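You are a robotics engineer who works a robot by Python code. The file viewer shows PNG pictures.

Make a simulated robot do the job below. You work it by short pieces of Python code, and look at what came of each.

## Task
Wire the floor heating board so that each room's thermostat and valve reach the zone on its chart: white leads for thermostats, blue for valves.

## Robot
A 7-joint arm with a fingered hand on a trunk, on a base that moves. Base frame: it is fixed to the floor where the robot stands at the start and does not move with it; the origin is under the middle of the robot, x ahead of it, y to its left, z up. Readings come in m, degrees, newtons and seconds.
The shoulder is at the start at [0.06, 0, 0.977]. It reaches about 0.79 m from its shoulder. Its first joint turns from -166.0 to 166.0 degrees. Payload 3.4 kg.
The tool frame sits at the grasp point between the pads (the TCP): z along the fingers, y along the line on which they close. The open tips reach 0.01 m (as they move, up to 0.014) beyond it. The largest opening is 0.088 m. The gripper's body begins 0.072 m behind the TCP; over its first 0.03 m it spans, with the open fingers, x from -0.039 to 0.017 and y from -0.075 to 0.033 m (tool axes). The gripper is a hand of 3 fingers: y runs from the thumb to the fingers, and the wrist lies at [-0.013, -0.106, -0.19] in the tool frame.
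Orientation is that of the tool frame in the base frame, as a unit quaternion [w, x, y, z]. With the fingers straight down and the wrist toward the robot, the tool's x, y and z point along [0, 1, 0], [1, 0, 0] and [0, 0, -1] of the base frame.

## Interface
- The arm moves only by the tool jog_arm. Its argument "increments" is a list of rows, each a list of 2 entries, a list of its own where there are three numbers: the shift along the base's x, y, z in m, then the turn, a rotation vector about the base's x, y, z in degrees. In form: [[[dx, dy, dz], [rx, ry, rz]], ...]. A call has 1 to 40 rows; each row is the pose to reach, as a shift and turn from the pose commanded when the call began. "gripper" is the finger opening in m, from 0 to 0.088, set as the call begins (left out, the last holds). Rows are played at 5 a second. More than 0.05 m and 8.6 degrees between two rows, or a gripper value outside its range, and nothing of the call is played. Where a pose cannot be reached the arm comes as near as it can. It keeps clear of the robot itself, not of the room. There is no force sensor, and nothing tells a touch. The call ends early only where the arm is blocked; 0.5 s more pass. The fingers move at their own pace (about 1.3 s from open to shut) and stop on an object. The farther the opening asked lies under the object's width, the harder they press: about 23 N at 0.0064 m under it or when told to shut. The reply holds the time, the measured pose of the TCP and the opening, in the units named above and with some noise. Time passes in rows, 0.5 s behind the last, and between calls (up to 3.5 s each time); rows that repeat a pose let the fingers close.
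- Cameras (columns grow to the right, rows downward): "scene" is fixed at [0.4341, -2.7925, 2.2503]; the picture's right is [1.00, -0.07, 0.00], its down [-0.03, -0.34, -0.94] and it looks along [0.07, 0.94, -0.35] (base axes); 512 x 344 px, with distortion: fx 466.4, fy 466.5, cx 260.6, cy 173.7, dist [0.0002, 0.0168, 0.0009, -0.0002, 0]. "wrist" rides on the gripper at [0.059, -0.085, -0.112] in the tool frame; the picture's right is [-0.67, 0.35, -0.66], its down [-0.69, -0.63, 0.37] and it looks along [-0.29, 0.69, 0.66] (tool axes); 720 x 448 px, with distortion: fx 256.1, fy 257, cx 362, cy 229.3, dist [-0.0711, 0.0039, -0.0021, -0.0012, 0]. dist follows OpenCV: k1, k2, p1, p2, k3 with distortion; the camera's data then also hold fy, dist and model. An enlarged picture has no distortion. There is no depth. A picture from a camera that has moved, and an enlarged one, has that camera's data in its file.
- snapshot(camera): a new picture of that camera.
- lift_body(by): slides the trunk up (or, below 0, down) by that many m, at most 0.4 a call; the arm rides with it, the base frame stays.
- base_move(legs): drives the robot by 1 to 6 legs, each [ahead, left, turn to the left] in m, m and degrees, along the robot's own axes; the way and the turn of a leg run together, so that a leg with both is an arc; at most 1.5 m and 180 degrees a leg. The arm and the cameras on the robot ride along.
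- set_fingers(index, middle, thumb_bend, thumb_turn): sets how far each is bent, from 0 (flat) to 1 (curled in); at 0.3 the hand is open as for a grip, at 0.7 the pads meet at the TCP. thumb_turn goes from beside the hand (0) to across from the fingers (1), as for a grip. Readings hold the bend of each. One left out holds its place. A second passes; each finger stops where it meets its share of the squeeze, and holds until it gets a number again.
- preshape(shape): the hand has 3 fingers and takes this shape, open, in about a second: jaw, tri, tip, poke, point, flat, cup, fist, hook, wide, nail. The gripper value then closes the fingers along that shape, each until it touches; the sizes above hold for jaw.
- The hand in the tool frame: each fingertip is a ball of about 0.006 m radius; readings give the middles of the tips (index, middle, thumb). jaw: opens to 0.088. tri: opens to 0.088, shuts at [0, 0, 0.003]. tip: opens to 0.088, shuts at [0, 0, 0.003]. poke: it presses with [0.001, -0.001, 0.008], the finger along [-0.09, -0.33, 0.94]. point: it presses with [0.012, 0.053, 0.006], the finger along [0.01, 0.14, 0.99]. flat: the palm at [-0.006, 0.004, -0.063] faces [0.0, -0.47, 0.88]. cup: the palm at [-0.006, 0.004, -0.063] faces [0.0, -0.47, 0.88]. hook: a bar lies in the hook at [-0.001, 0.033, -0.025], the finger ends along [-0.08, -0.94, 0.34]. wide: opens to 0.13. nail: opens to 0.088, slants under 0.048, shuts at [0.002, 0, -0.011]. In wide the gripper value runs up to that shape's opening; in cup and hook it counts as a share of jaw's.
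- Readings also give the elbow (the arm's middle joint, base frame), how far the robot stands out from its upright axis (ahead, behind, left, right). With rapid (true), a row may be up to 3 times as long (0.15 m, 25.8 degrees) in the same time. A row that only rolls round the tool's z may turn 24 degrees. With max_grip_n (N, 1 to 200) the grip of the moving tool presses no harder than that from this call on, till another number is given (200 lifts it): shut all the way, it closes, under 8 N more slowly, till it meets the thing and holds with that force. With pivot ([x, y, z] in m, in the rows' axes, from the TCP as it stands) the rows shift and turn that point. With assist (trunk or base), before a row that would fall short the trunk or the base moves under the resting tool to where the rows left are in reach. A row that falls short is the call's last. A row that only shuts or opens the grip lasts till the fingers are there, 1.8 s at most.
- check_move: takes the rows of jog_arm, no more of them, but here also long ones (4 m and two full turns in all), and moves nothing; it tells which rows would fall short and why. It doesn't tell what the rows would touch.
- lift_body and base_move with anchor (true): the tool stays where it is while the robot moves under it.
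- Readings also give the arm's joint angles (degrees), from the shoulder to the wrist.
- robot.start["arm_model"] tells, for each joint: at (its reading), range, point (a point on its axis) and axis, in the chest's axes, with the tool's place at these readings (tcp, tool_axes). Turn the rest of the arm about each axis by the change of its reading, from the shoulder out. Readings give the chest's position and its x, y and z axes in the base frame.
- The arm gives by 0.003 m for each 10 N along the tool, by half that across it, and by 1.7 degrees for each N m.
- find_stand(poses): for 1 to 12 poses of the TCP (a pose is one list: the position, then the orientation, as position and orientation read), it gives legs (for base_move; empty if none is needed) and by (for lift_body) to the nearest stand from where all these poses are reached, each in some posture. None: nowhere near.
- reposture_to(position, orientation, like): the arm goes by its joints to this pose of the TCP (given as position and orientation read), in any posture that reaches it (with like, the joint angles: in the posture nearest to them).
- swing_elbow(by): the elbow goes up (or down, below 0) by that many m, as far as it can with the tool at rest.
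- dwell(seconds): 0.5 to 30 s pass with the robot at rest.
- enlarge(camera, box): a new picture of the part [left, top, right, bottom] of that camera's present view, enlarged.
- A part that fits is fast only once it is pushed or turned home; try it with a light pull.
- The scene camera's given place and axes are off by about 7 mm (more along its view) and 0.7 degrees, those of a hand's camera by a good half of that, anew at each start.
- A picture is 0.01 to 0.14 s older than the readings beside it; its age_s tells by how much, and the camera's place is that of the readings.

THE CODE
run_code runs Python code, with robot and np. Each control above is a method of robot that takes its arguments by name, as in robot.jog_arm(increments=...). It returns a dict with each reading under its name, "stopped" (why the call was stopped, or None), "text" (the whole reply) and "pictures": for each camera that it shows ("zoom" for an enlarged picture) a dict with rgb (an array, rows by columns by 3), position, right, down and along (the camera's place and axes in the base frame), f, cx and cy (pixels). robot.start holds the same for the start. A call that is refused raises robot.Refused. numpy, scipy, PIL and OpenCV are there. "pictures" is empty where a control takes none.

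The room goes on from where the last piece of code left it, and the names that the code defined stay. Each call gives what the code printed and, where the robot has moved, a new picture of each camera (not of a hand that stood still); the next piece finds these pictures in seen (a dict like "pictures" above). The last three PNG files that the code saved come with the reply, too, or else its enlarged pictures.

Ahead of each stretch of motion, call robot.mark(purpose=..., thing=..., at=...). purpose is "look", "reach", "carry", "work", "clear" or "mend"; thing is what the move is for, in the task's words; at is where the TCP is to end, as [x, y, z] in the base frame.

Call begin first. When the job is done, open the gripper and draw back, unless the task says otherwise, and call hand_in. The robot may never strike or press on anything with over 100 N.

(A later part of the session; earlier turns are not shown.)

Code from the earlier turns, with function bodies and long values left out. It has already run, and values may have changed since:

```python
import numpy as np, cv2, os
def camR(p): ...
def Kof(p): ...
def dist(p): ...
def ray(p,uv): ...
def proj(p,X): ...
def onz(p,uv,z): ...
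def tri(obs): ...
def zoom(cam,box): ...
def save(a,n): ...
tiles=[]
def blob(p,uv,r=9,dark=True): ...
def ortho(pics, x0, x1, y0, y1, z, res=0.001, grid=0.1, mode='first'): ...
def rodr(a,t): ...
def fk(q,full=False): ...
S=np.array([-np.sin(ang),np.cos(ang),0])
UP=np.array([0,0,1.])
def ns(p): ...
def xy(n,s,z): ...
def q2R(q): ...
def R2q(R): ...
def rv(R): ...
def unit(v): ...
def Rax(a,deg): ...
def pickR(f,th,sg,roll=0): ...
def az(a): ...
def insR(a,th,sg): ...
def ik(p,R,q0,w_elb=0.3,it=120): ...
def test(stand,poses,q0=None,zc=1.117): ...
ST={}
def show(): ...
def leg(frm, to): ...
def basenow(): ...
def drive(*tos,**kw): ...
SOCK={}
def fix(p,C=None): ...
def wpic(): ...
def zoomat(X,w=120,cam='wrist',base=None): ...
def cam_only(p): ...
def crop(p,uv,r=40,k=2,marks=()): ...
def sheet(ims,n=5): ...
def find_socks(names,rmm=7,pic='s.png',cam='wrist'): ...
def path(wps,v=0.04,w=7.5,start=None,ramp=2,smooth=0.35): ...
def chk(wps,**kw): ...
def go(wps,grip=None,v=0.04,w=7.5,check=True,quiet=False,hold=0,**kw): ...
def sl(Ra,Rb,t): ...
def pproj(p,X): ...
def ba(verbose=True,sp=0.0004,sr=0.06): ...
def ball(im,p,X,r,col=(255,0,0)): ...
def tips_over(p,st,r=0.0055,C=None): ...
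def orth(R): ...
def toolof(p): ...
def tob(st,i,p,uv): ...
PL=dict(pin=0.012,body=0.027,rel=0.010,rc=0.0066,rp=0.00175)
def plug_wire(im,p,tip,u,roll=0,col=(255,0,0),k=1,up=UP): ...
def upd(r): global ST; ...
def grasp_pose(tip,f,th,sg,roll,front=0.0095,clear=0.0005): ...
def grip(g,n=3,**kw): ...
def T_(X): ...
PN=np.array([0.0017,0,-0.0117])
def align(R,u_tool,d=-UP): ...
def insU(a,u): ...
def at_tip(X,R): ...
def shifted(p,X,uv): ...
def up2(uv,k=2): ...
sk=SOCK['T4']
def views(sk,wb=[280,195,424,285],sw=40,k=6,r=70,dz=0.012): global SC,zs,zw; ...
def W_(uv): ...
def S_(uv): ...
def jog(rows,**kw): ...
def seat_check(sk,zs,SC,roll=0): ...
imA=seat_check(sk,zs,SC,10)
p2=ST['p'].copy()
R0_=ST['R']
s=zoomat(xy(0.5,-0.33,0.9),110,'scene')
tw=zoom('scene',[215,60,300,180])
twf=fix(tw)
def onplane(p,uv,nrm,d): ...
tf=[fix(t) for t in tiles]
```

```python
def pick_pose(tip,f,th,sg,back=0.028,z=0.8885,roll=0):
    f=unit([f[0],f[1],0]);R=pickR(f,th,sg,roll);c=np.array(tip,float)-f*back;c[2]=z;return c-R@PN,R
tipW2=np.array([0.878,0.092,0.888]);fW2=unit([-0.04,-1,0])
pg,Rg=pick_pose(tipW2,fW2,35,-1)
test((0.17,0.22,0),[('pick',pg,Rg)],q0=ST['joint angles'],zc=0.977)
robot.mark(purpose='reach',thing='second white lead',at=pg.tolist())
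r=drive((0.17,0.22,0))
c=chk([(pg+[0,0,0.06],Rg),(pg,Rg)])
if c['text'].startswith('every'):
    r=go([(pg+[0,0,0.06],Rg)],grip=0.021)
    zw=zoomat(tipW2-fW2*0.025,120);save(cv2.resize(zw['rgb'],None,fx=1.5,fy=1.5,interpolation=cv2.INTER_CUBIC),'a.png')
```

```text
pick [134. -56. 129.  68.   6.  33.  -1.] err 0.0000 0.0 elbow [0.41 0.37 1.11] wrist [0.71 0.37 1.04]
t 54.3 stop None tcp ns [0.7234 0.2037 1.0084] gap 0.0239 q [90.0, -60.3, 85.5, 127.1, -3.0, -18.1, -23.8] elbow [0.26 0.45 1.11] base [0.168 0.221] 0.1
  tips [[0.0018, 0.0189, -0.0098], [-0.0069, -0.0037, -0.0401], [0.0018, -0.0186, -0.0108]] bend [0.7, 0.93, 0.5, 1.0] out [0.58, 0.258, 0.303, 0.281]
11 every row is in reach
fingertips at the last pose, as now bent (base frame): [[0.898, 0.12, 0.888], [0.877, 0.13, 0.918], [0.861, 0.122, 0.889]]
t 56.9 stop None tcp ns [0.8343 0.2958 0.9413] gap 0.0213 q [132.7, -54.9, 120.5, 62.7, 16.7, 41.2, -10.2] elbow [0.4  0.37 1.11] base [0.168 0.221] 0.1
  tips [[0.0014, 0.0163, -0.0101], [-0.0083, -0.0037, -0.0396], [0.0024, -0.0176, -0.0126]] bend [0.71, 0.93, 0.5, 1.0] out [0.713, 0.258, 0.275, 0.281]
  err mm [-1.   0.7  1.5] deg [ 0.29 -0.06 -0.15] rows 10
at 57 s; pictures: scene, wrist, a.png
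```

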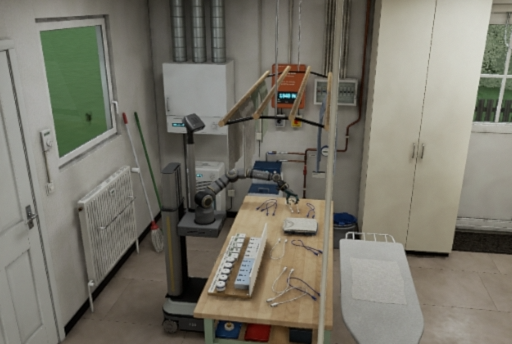

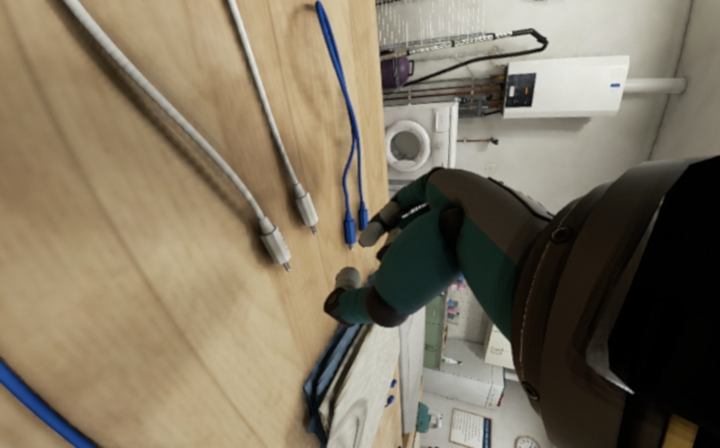

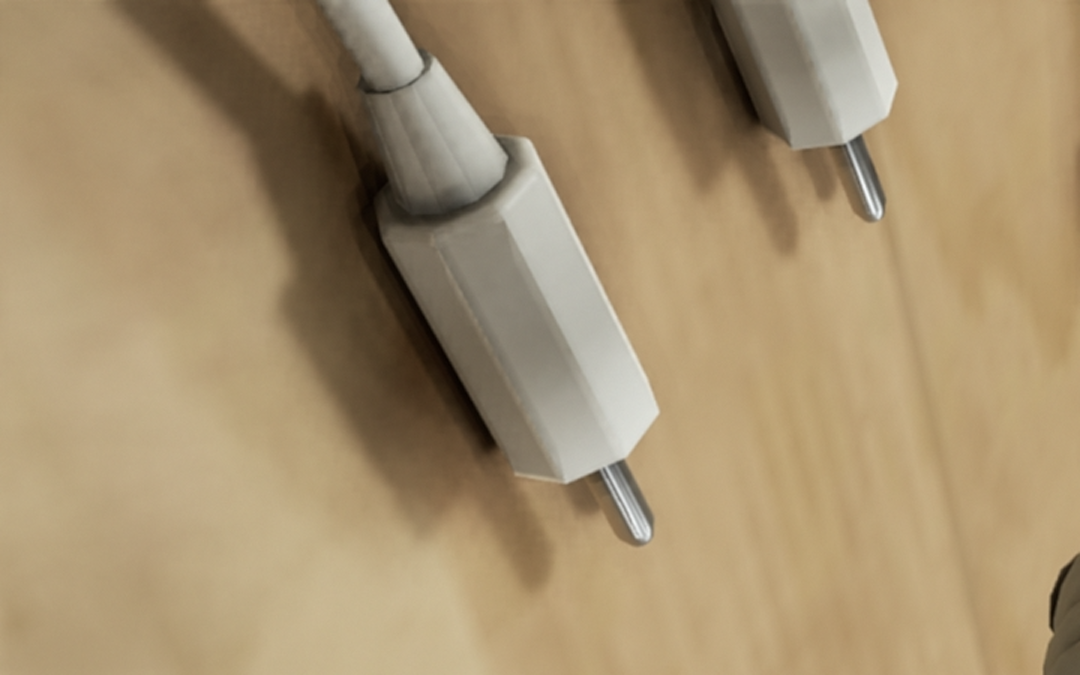

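```python
ZAX=0.8876
def loc(tip,rel,k=1.5,name='a.png',draw=True):
    z=fix(zw);A=onz(z,up2(tip,k),ZAX);B=onz(z,up2(rel,k),ZAX);f=unit(A-B)
    print('tip',ns(A),'len',round(np.linalg.norm(A-B)*1000,1),'f',ns(f))
    if draw:
        im=cv2.resize(zw['rgb'],None,fx=k,fy=k,interpolation=cv2.INTER_CUBIC);save(plug_wire(im,z,A,f,0,k=k),name)
    return A,f
A,f=loc((641,541),(396,72),name='c.png')
def pick(A,f,th,sg,back=0.029,g=0.021,N_=10,roll=0,z=0.8885):
    global zw
    pg,Rg=pick_pose(A,f,th,sg,back,z,roll)
    go([(pg+[0,0,0.016],Rg),(pg,Rg)],v=0.018,grip=g)
    print('tips z',(ST['p']+np.array(ST['fingertips'])@ST['R'].T)[[0,2],2])
    zw=zoom('wrist',BOXW);im0=zw['rgb']
    grip(0.0,1,max_grip_n=N_)
    zw=zoom('wrist',BOXW);save(cv2.resize(zw['rgb'],None,fx=1.5,fy=1.5,interpolation=cv2.INTER_CUBIC),'a.png');save(im0,'b.png')
BOXW=[280,195,424,285]
pick(A,f,35,-1)
```

```text
tip [0.8372 0.2774 0.8876] len 49.6 f [ 0.1717 -0.9851  0.    ]
t 58.7 stop None tcp ns [0.8357 0.2982 0.878 ] gap 0.0214 q [130.9, -60.3, 121.1, 67.9, 18.2, 33.6, -7.5] elbow [0.41 0.38 1.09] base [0.168 0.221] 0.1
  tips [[0.0022, 0.0159, -0.0105], [-0.0083, -0.0037, -0.0396], [0.0024, -0.0176, -0.0126]] bend [0.71, 0.93, 0.5, 1.0] out [0.713, 0.258, 0.275, 0.281]
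  err mm [ 2.1  0.2 -1.9] deg [-0.52  0.01 -0.21] rows 6
tips z [0.8853 0.8868]
t 59.6 stop None tcp ns [0.835  0.2983 0.8794] gap 0.0101 q [131.0, -60.3, 121.1, 67.8, 18.2, 33.7, -7.5] elbow [0.41 0.38 1.09] base [0.168 0.221] 0.1
  tips [[0.0021, 0.0104, -0.0102], [-0.0083, -0.0037, -0.0396], [0.0015, -0.0136, -0.011]] bend [0.73, 0.93, 0.5, 1.0] out [0.708, 0.258, 0.275, 0.281]
at 60 s; pictures: scene, wrist, c.png, a.png, b.png
```

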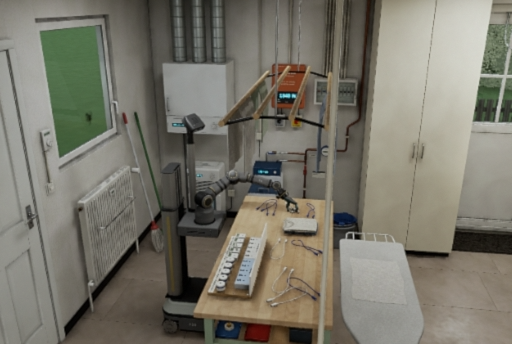

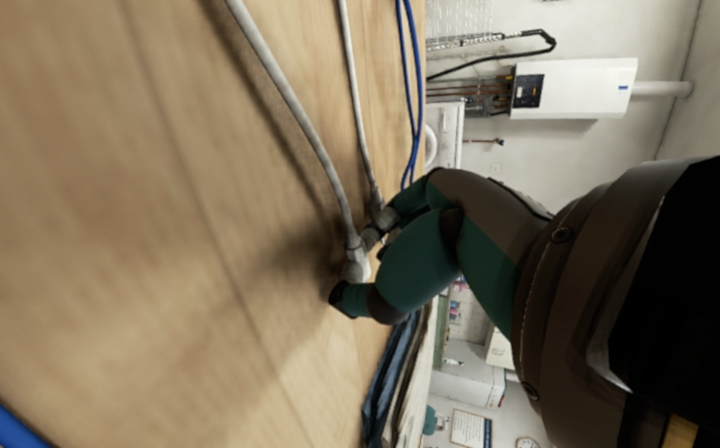

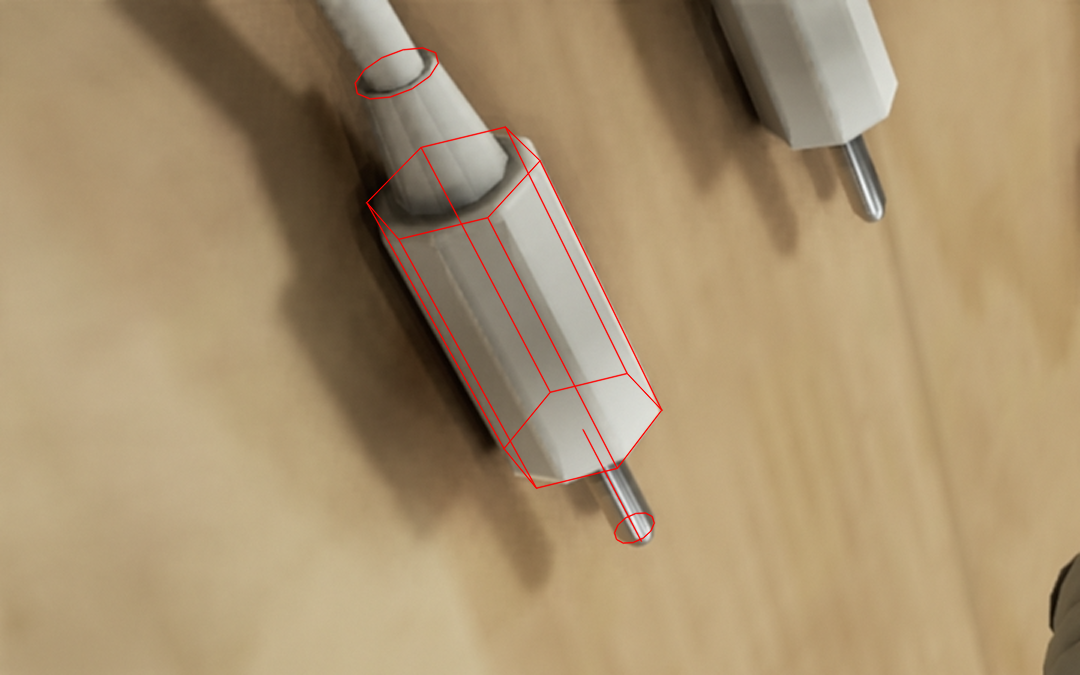

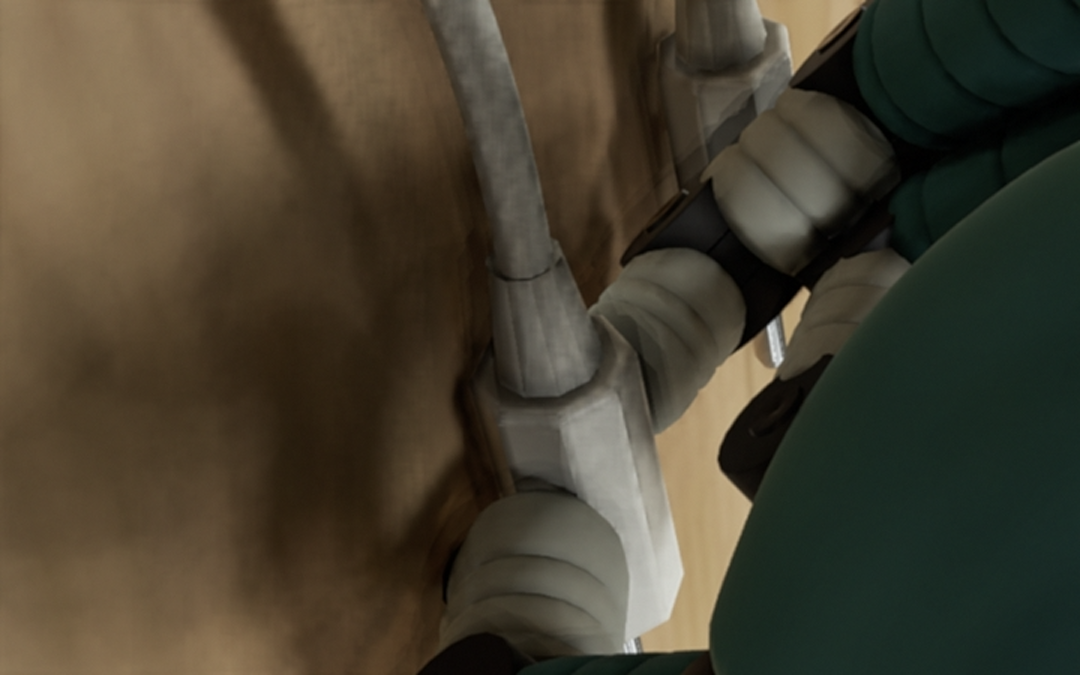

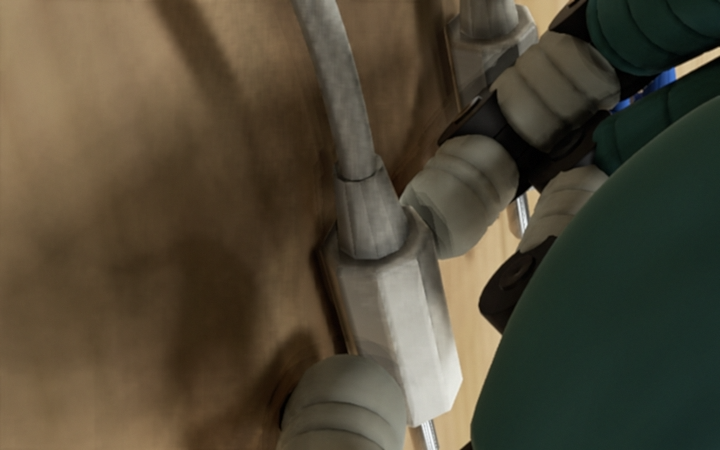

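```python
UT=ST['R'].T@f;TIPT=PN+UT*0.029;print(UT)
robot.mark(purpose='carry',thing='second white lead',at=(SOCK['T5']+[0,0,0.02]).tolist())
Ri=insU(-50,UT);R0_=ST['R'];p0=ST['p']
im0=zw['rgb']
r=go([(p0+[0,0,0.025],R0_)],v=0.012,grip=0.0,max_grip_n=14)
zw=zoom('wrist',BOXW);im1=zw['rgb'];save(np.vstack([im0,im1]),'a.png')
wp=[(xy(0.82,0.30,1.06),sl(R0_,Ri,0.5)),(xy(0.76,0.24,1.21),Ri)];c=chk(wp)
```

```text
[-0.8146  0.0016  0.58  ]
t 61.0 stop None tcp ns [0.8344 0.2988 0.9046] gap 0.0075 q [131.1, -58.1, 120.3, 66.4, 17.8, 36.6, -8.8] elbow [0.4  0.38 1.1 ] base [0.168 0.221] 0.1
  tips [[0.0032, 0.0092, -0.0102], [-0.007, -0.0019, -0.0498], [0.0018, -0.0119, -0.0122]] bend [0.74, 1.0, 0.5, 1.0] out [0.707, 0.258, 0.275, 0.281]
  err mm [-0.6  0.5  0.2] deg [ 0.15  0.18 -0.04] rows 5
16 every row is in reach
fingertips at the last pose, as now bent (base frame): [[0.795, 0.063, 1.218], [0.758, 0.048, 1.233], [0.78, 0.078, 1.218]]
at 61 s; pictures: scene, wrist, a.png
```

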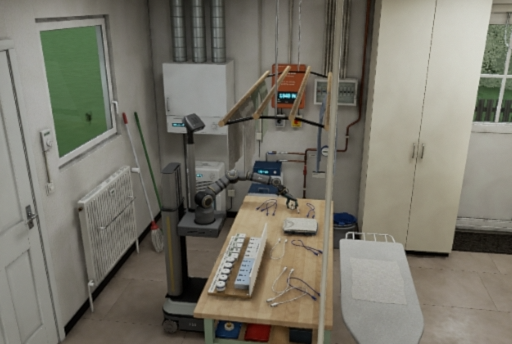

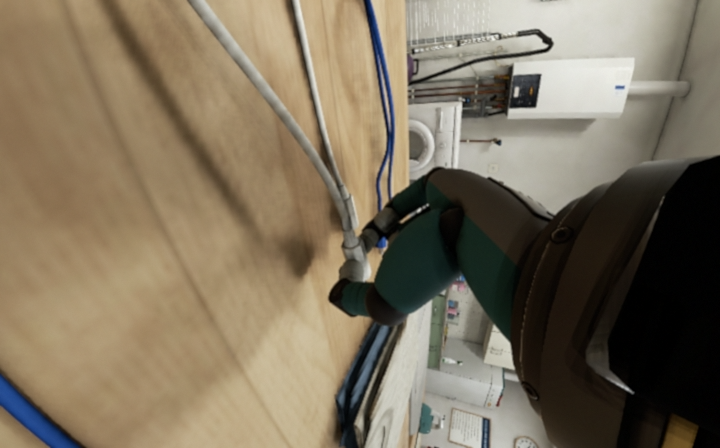

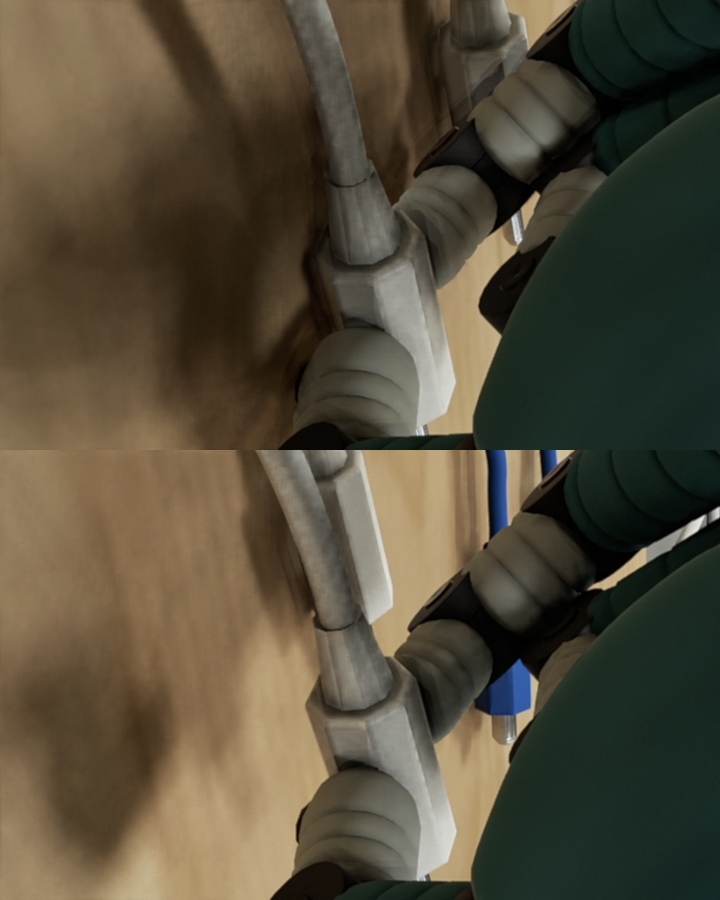

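```python
Ri=insU(-60,UT)
wp=[(xy(0.81,0.29,1.06),sl(R0_,Ri,0.5)),(xy(0.72,0.22,1.21),Ri)]
r=go(wp)
r=drive((-0.17,0.10,0),(-0.17,-0.38,0))
zw=zoom('wrist',BOXW);save(np.vstack([im1,zw['rgb']]),'a.png')
s=zoomat(ST['p']+[0.03,0,-0.15],150,'scene');save(cv2.resize(s['rgb'],None,fx=2,fy=2,interpolation=cv2.INTER_CUBIC),'b.png')
s2=zoomat(ST['p'],50,'scene');save(cv2.resize(s2['rgb'],None,fx=2,fy=2,interpolation=cv2.INTER_CUBIC),'c.png')
```

```text
t 64.6 stop None tcp ns [0.7217 0.2179 1.2116] gap 0.0074 q [127.4, 3.6, 114.7, 84.2, 35.3, 45.6, 22.8] elbow [0.25 0.2  1.24] base [0.168 0.221] 0.1
  tips [[0.0032, 0.0092, -0.0102], [-0.007, -0.0019, -0.0498], [0.0018, -0.0119, -0.0122]] bend [0.74, 1.0, 0.5, 1.0] out [0.582, 0.258, 0.275, 0.281]
  err mm [ 1.7 -2.1  1.6] deg [ 0.23 -0.01 -0.1 ] rows 15
t 69.5 stop None tcp ns [ 0.3811 -0.3828  1.2116] gap 0.0072 q [127.3, 4.0, 114.9, 84.7, 35.1, 44.9, 22.6] elbow [-0.09 -0.4   1.24] base [-0.168 -0.377] -0.2
  tips [[0.0023, 0.008, -0.0102], [-0.007, -0.0019, -0.0498], [0.003, -0.0121, -0.011]] bend [0.74, 1.0, 0.5, 1.0] out [0.582, 0.277, 0.28, 0.267]
at 70 s; pictures: scene, wrist, a.png, b.png, c.png
```

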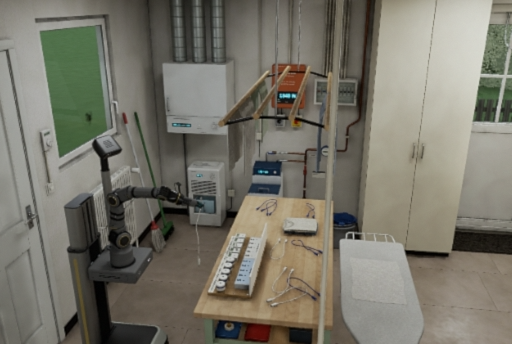

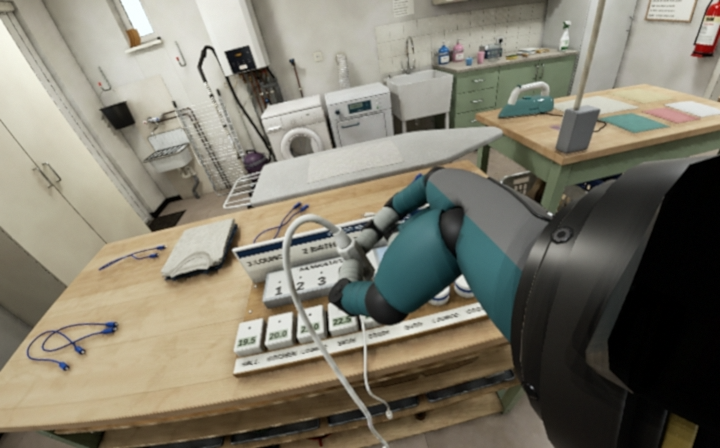

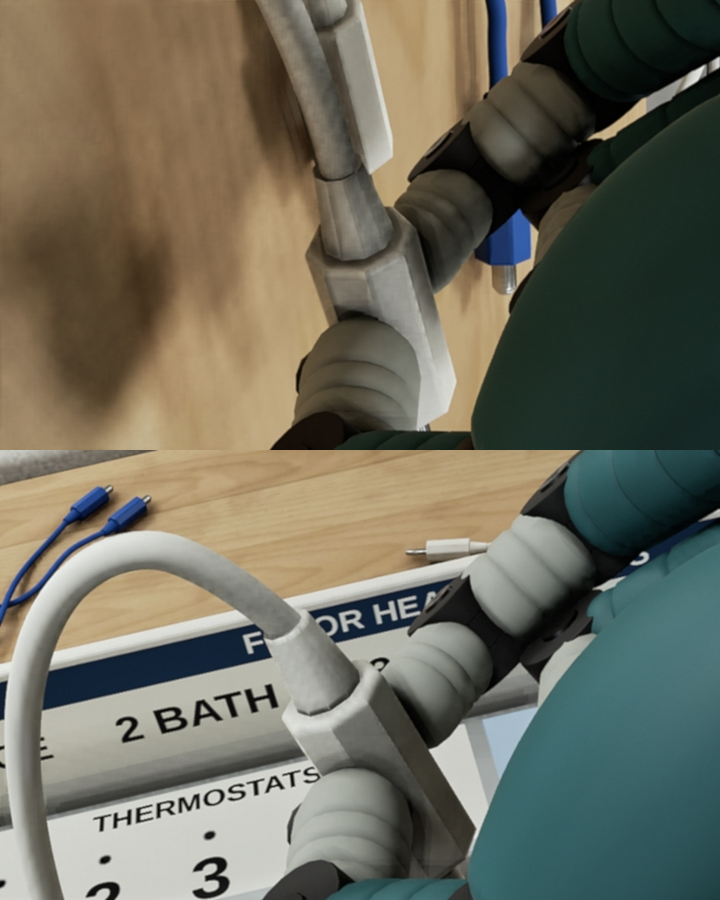

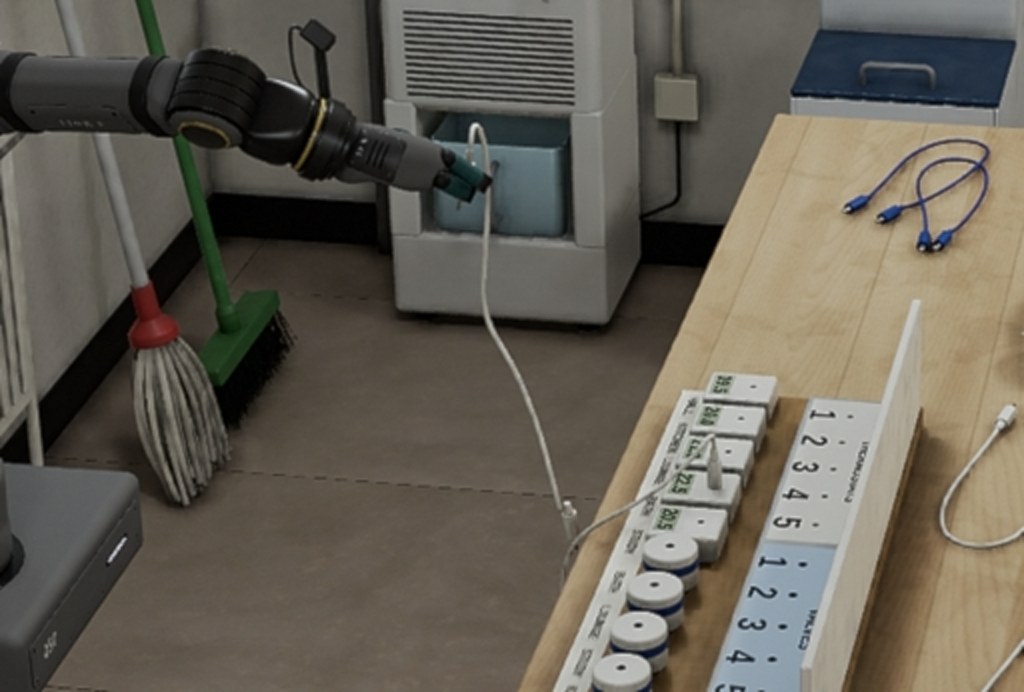

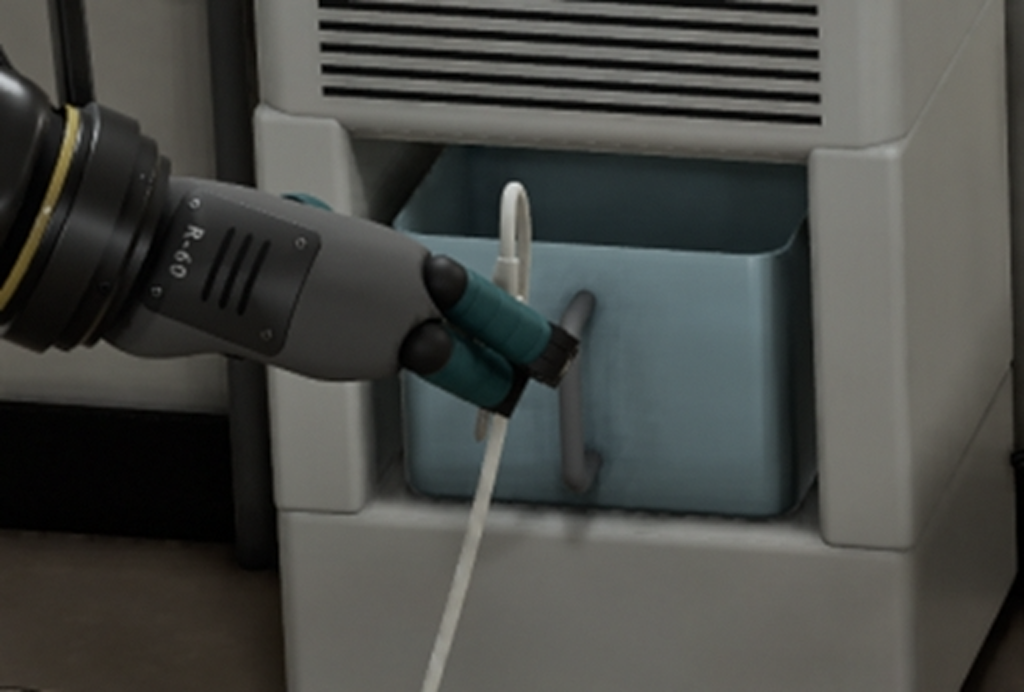

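```python
def axis_fit(zwf,w1,w2,sf,s_tip,s_rel):
    # w1: relief end, w2: any other point on the axis in the wrist picture
    Rr,e=tri([(zwf,w1),(sf,s_rel)]);o,d1=ray(zwf,w1);_,d2=ray(zwf,w2);nrm=unit(np.cross(d1,d2))
    T=onplane(sf,s_tip,nrm,o@nrm);u=unit(T-Rr);print('len',round(np.linalg.norm(T-Rr)*1000,1),'e',np.round(e,4),'u ns',ns(u),'u tool',ST['R'].T@u,'tip tool',T_(T))
    return Rr+u*0.0495,u
T,u=axis_fit(fix(zw),(288,172),(331,246),fix(s2),up2((480,440)),up2((510,262)))
im=cv2.resize(zw['rgb'],None,fx=1.5,fy=1.5,interpolation=cv2.INTER_CUBIC);save(plug_wire(im,fix(zw),T,u,0,k=1.5),'a.png')
print('dist of pinch from axis',np.linalg.norm(np.cross(ST['p']+ST['R']@np.mean(np.array(ST['fingertips'])[[0,2]],0)-T,u)))
```

```text
len 50.1 e [0.001 0.001] u ns [-0.1558 -0.2249 -0.9618] u tool [-0.9433 -0.0222  0.3311] tip tool [-24.8  -1.8   1.4]
dist of pinch from axis 0.002408163354617355
at 70 s; pictures: a.png
```

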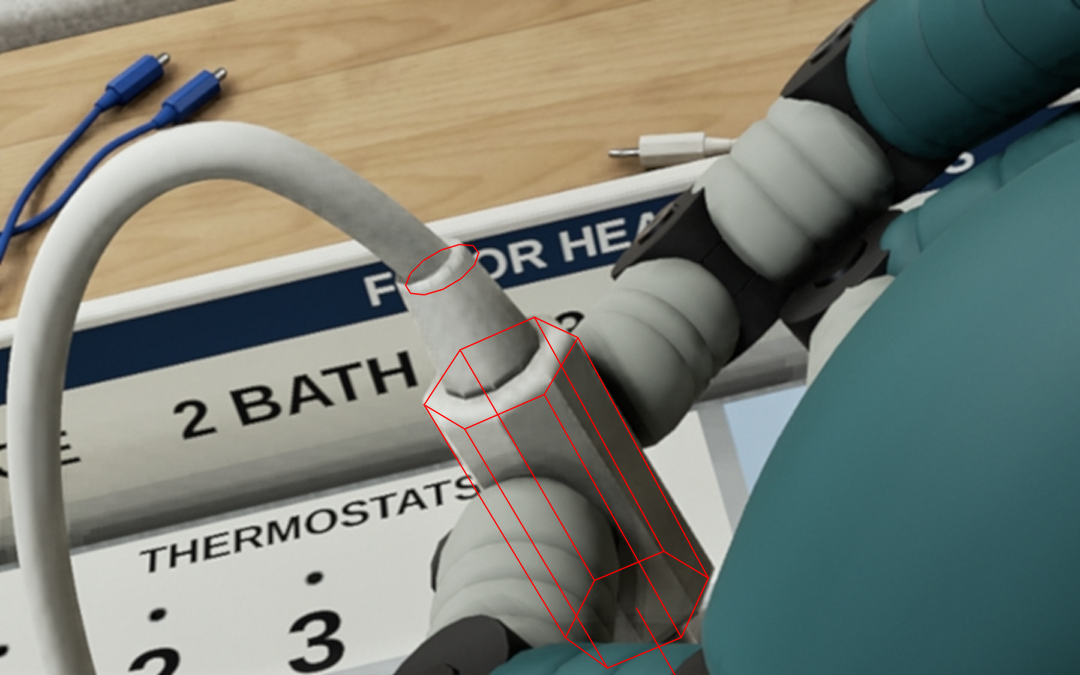

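```python
TIPT=ST['R'].T@(T-ST['p']);UT=ST['R'].T@u
sk=SOCK['T5'];Ri=insU(-40,UT)
r=go([(at_tip(xy(0.42,-0.37,1.06),Ri),Ri),(at_tip(xy(0.52,-0.385,0.985),Ri),Ri),(at_tip(sk+[0,0,0.018],Ri),Ri)],v=0.03)
views(sk,dz=0.025,r=84,k=5)
s=zoomat(ST['p']+[-0.03,0,-0.05],120,'scene');save(cv2.resize(s['rgb'],None,fx=2,fy=2,interpolation=cv2.INTER_CUBIC),'c.png')
```

```text
t 77.5 stop None tcp ns [ 0.5686 -0.3872  0.9661] gap 0.0059 q [42.3, 55.2, 57.2, 83.5, 24.7, -21.4, 11.2] elbow [ 0.07 -0.51  1.11] base [-0.168 -0.377] -0.2
  tips [[0.0023, 0.008, -0.0102], [-0.007, -0.0019, -0.0498], [0.0021, -0.0112, -0.0115]] bend [0.74, 1.0, 0.5, 1.0] out [0.753, 0.276, 0.28, 0.267]
  err mm [ 0.3 -0.6  0.5] deg [ 0.24 -0.09 -0.16] rows 13
sock in wrist pic [775.5445 856.2365] in scene pic [426.4149 674.8093]
at 78 s; pictures: scene, wrist, a.png, b.png, c.png
```

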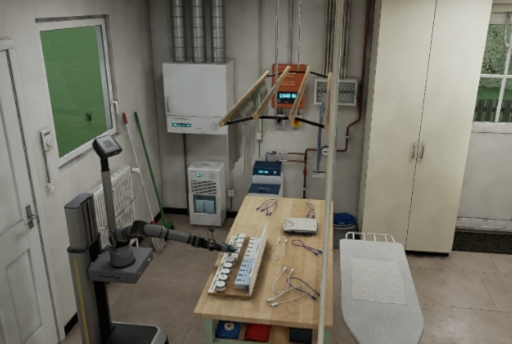

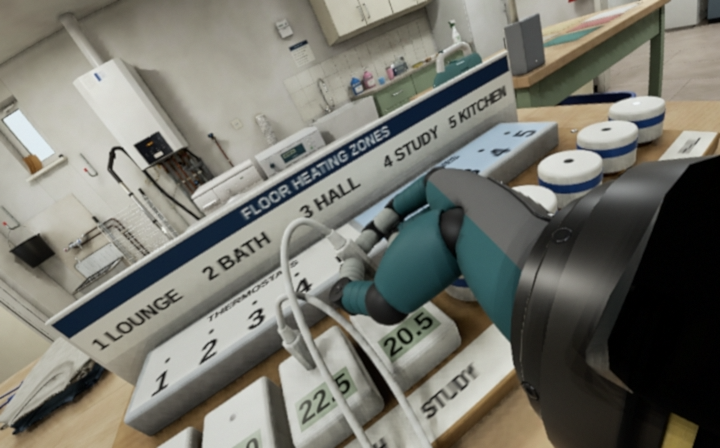

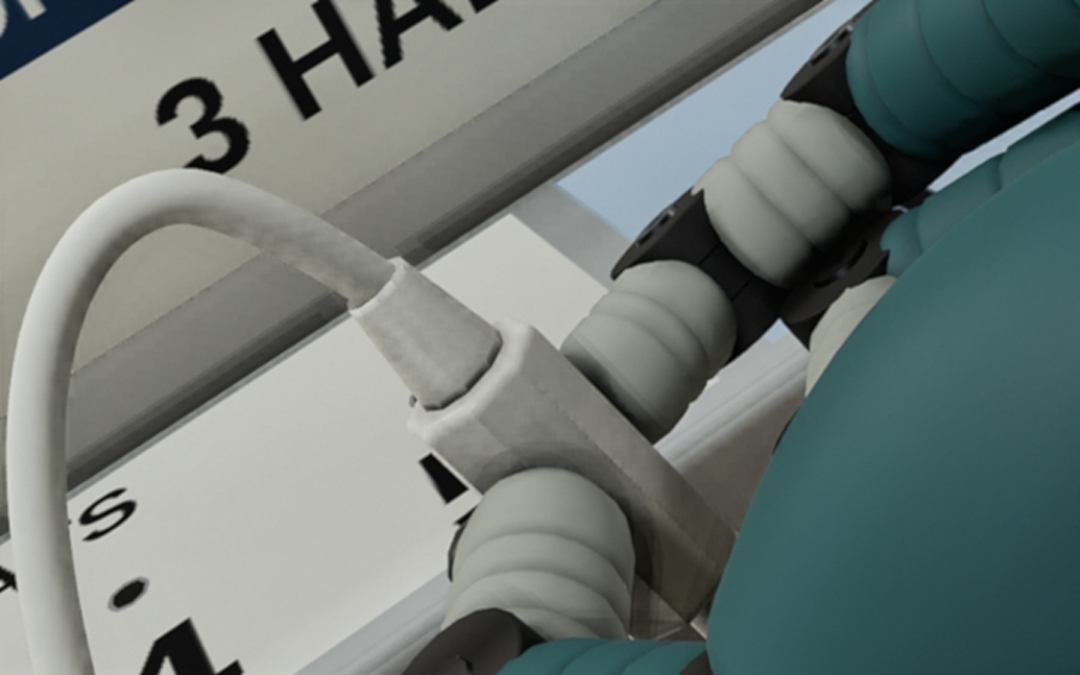

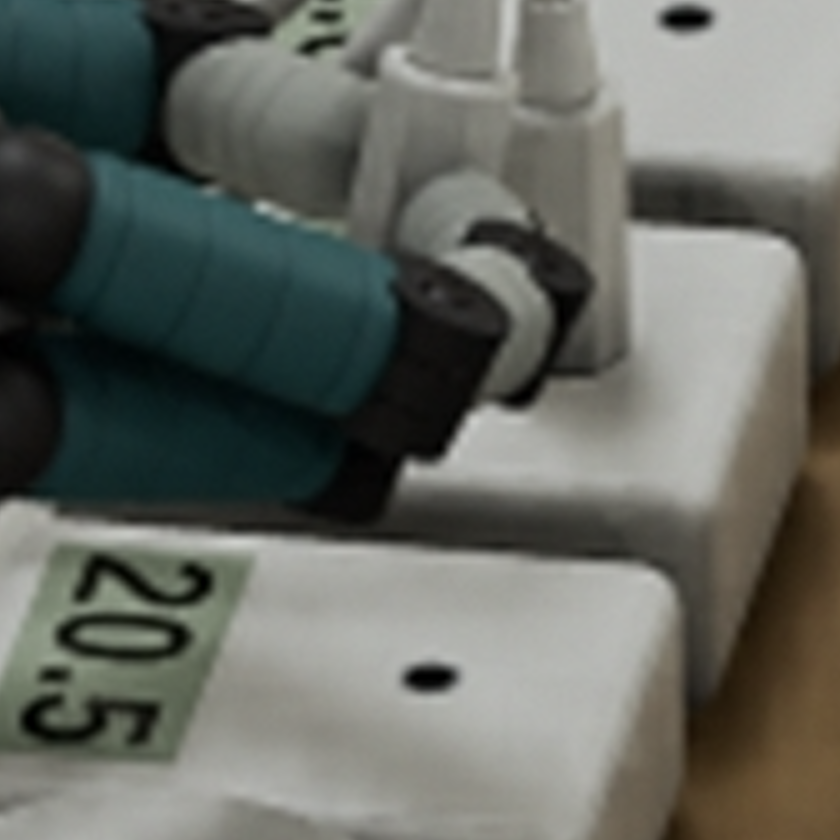

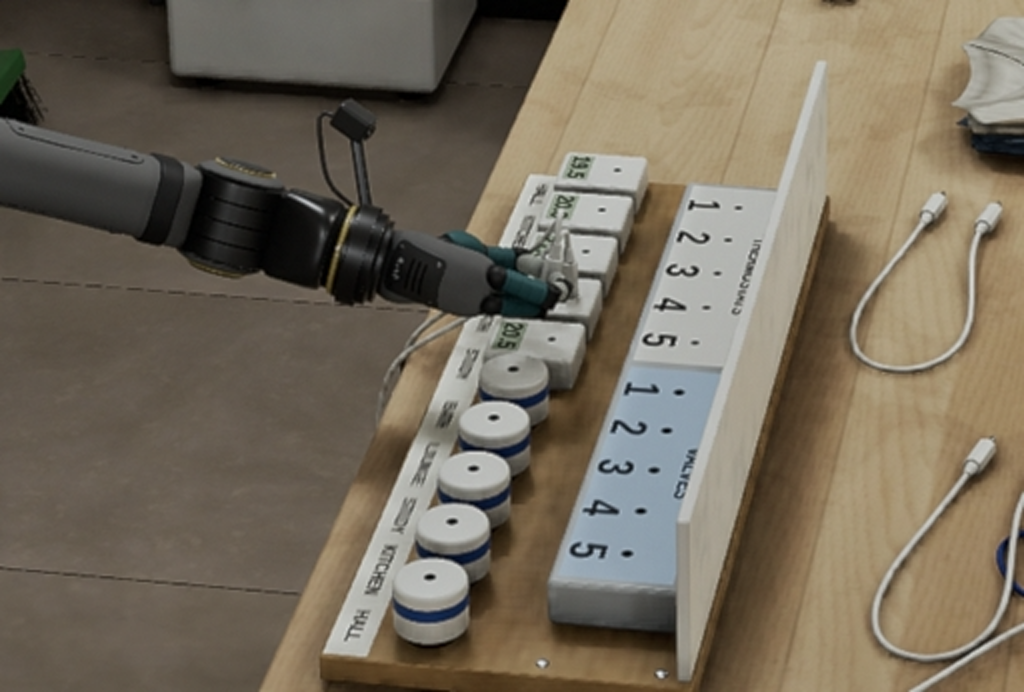

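```python
views(sk,dz=0.05,r=60,k=7)
```

```text
sock in wrist pic [775.7024 855.8278] in scene pic [ 428.9808 1129.5331]
at 82 s; pictures: a.png, b.png
```

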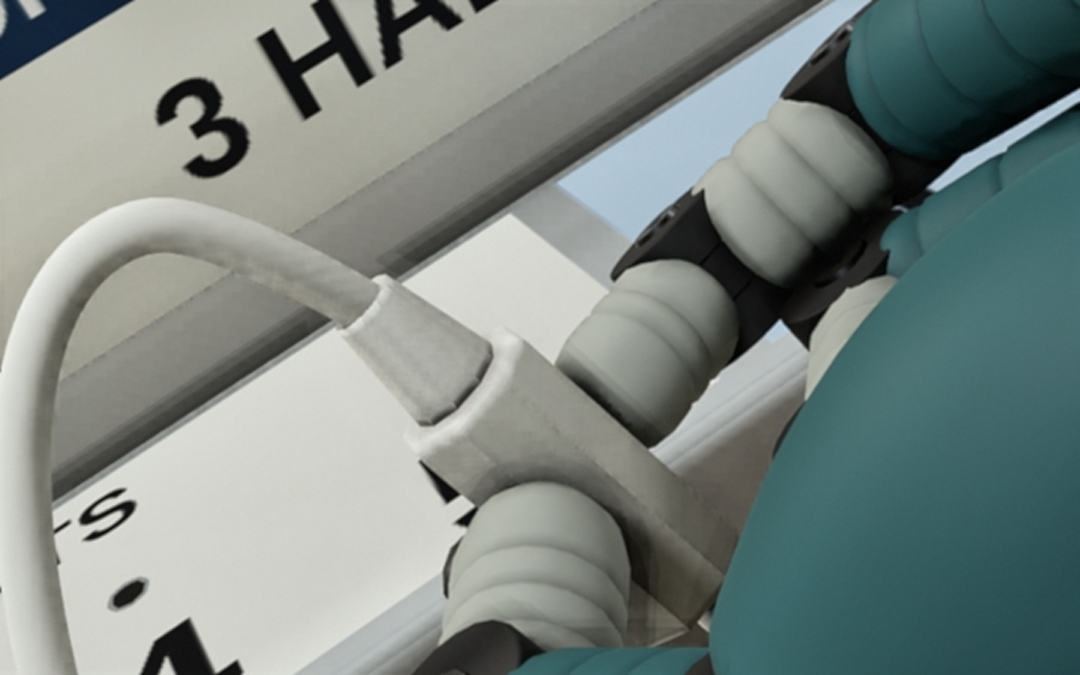

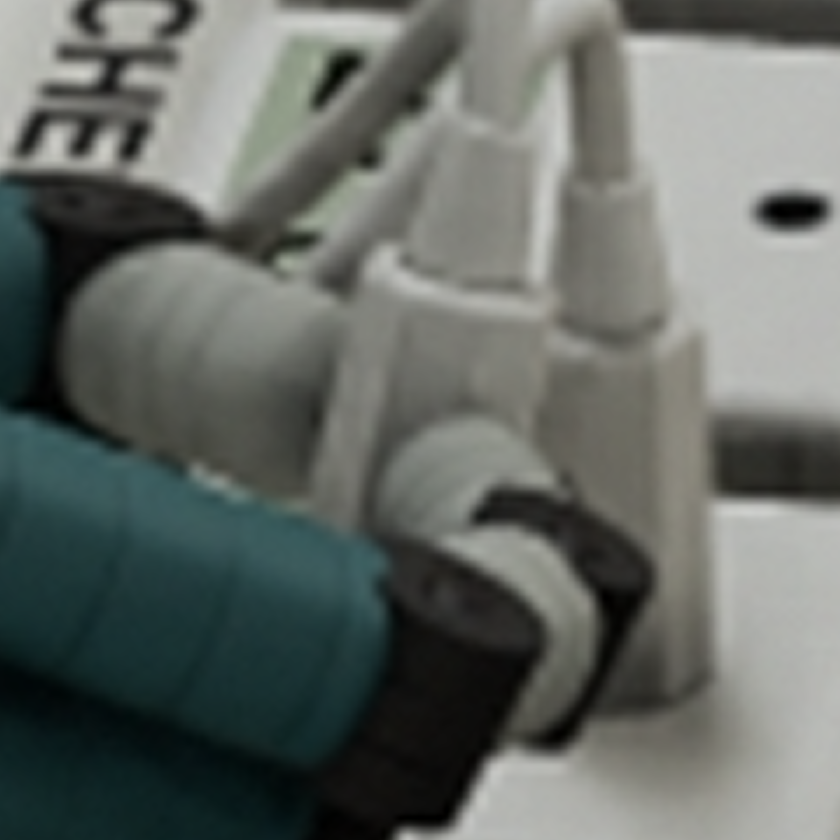

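```python
def scene_fixed(sk,zs):
    p=fix(zs);u=proj(p,sk)[0];c=blob(zs,u,9)
    if np.linalg.norm(c-u)<4: return shifted(p,sk,c)[0]
    return shifted(p,sk,u+np.array([0.6,0.4])*p['f']/5975)[0]
def two_planes(zwf,w1,w2,sf,s1,s2):
    Rr,e=tri([(zwf,w1),(sf,s1)]);n1=np.cross(ray(zwf,w1)[1],ray(zwf,w2)[1]);n2=np.cross(ray(sf,s1)[1],ray(sf,s2)[1]);u=unit(np.cross(n1,n2));u*=-np.sign(u[2])
    T=Rr+u*0.0495;ut=ST['R'].T@u;print('e',np.round(e,4),'u ns',ns(u),'u tool',ut,'th',np.degrees(np.arctan2(ut[2],abs(ut[0]))).round(1),'tip tool',T_(T),'tip-sock',(ns(T-sk)*1000).round(1));return T,u
T,u=two_planes(fix(zw),W_((364,301)),W_((722,600)),scene_fixed(sk,zs),S_((492,125)),S_((418,450)))
old=zw['rgb']
grip(0.0,1,max_grip_n=23)
views(sk,dz=0.05,r=60,k=7)
```

```text
e [0.0002 0.0002] u ns [-0.1801 -0.2912 -0.9396] u tool [-0.9959  0.0902  0.0019] th 0.1 tip tool [-24.9   1.3  -9. ] tip-sock [-5.3 -9.1 21.3]
t 85.3 stop None tcp ns [ 0.5686 -0.3871  0.9661] gap 0.0064 q [42.3, 55.2, 57.2, 83.5, 24.7, -21.4, 11.2] elbow [ 0.07 -0.51  1.11] base [-0.168 -0.377] -0.2
  tips [[0.0036, 0.008, -0.0101], [-0.007, -0.0019, -0.0498], [0.0021, -0.0112, -0.0115]] bend [0.74, 1.0, 0.5, 1.0] out [0.753, 0.276, 0.28, 0.267]
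sock in wrist pic [775.7024 855.8278] in scene pic [ 428.9808 1129.5331]
at 85 s; pictures: scene, wrist, a.png, b.png
```

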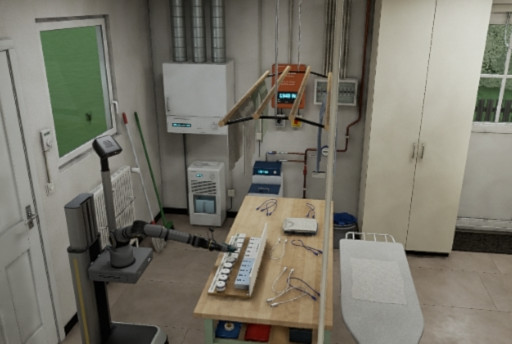

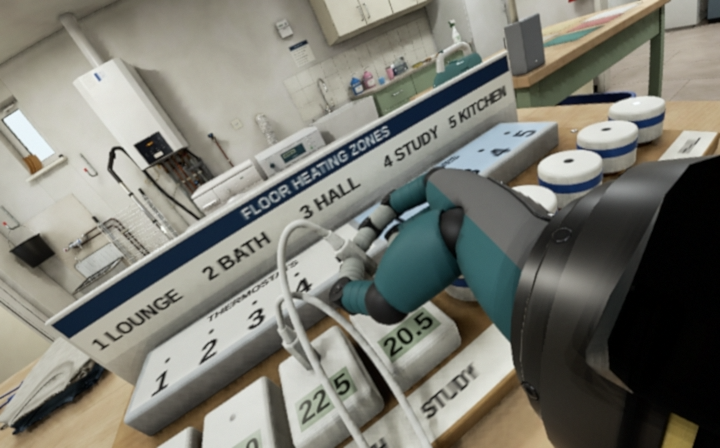

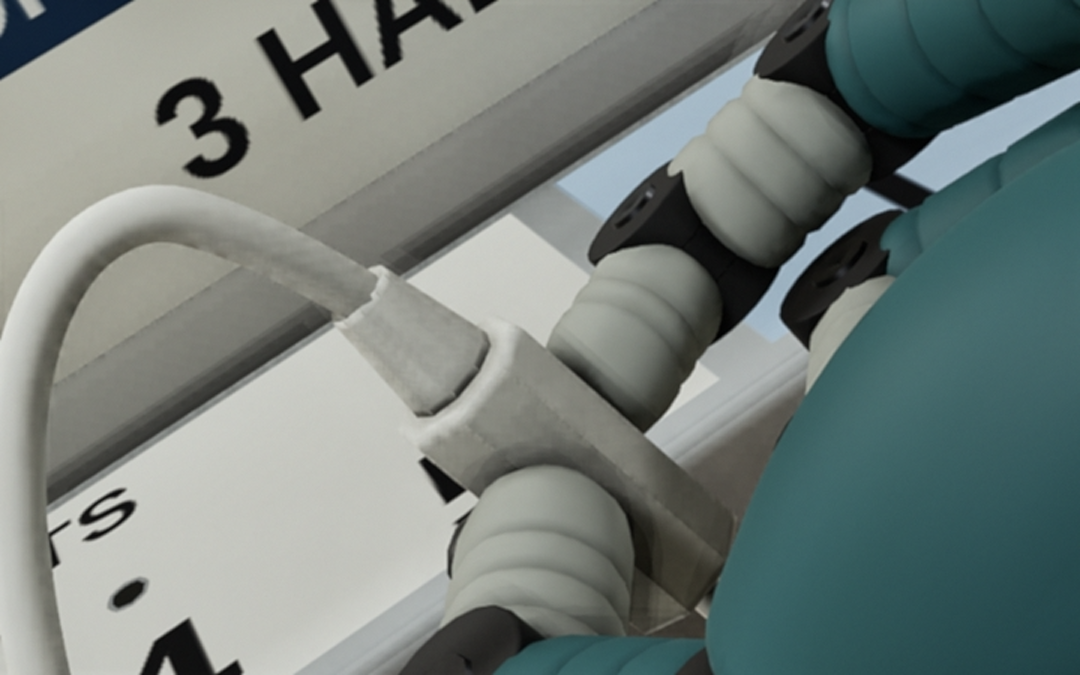

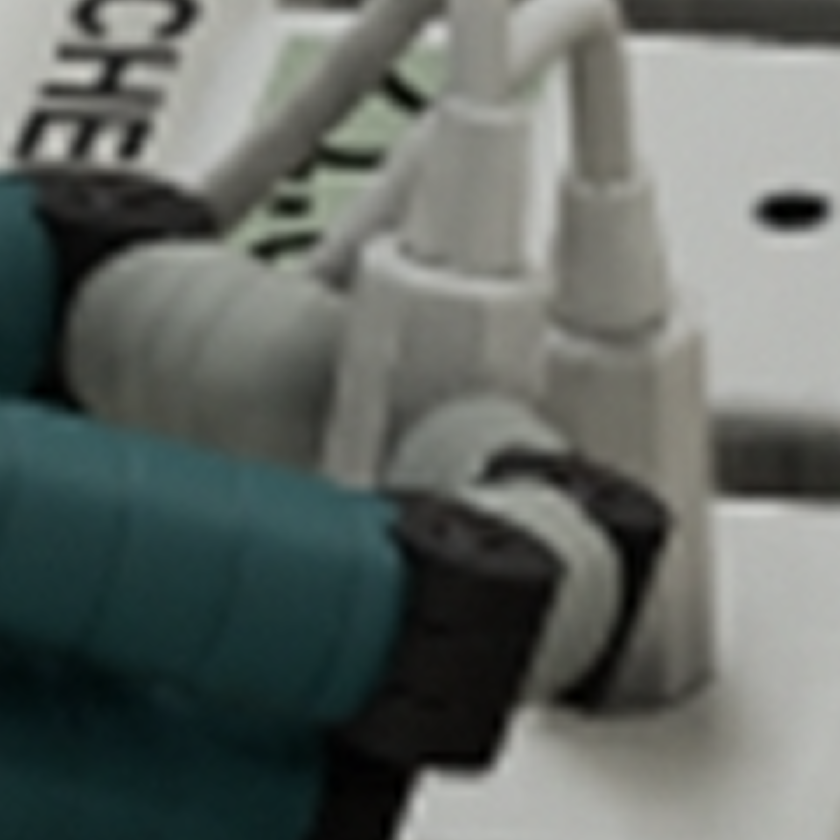

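```python
sf=scene_fixed(sk,zs)
for nm,a,b_ in[('index PIP disc',(797,40),(470,535)),('index DIP disc',(633,213),(572,487))]:
    X,e=tri([(fix(zw),W_(a)),(sf,S_(b_))]);print(nm,T_(X),np.round(e,4))
T,u=two_planes(fix(zw),W_((360,295)),W_((716,585)),sf,S_((484,105)),S_((425,450)))
s=zoomat(ST['p']+[-0.05,0,0.0],50,'scene');save(cv2.resize(s['rgb'],None,fx=2,fy=2,interpolation=cv2.INTER_CUBIC),'c.png')
z=zoom('wrist',[280,195,424,285]);save(np.vstack([zw['rgb'],z['rgb']]),'a.png')
for nm,uv in dict(V1c=(0,0)).items(): pass
sS=fix(tiles[2]);print('T5 corners',[ns(onz(sS,uv,0.9243)-SOCK['T5']).round(3) for uv in [(236,423-346),(293,430-346),(285,455-346),(226,447-346)]],'V5 r',[ns(onz(sS,uv,0.938)-SOCK['V5']).round(3) for uv in[(157,608-346),(210,608-346)]])
```

```text
index PIP disc [ 12.   33.4 -28.3] [0.0005 0.0005]
index DIP disc [ 10.6  20.9 -13. ] [0.0003 0.0003]
e [0.0003 0.0003] u ns [-0.1252 -0.3024 -0.9449] u tool [-0.9903  0.1342  0.0368] th 2.1 tip tool [-23.7   3.   -8. ] tip-sock [-3.2 -9.5 22.1]
T5 corners [array([-0.035,  0.023,  0.   ]), array([0.019, 0.018, 0.   ]), array([ 0.02 , -0.027,  0.   ]), array([-0.036, -0.021,  0.   ])] V5 r [array([-0.021, -0.005, -0.   ]), array([ 0.023,  0.001, -0.   ])]
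at 86 s; pictures: c.png, a.png
```

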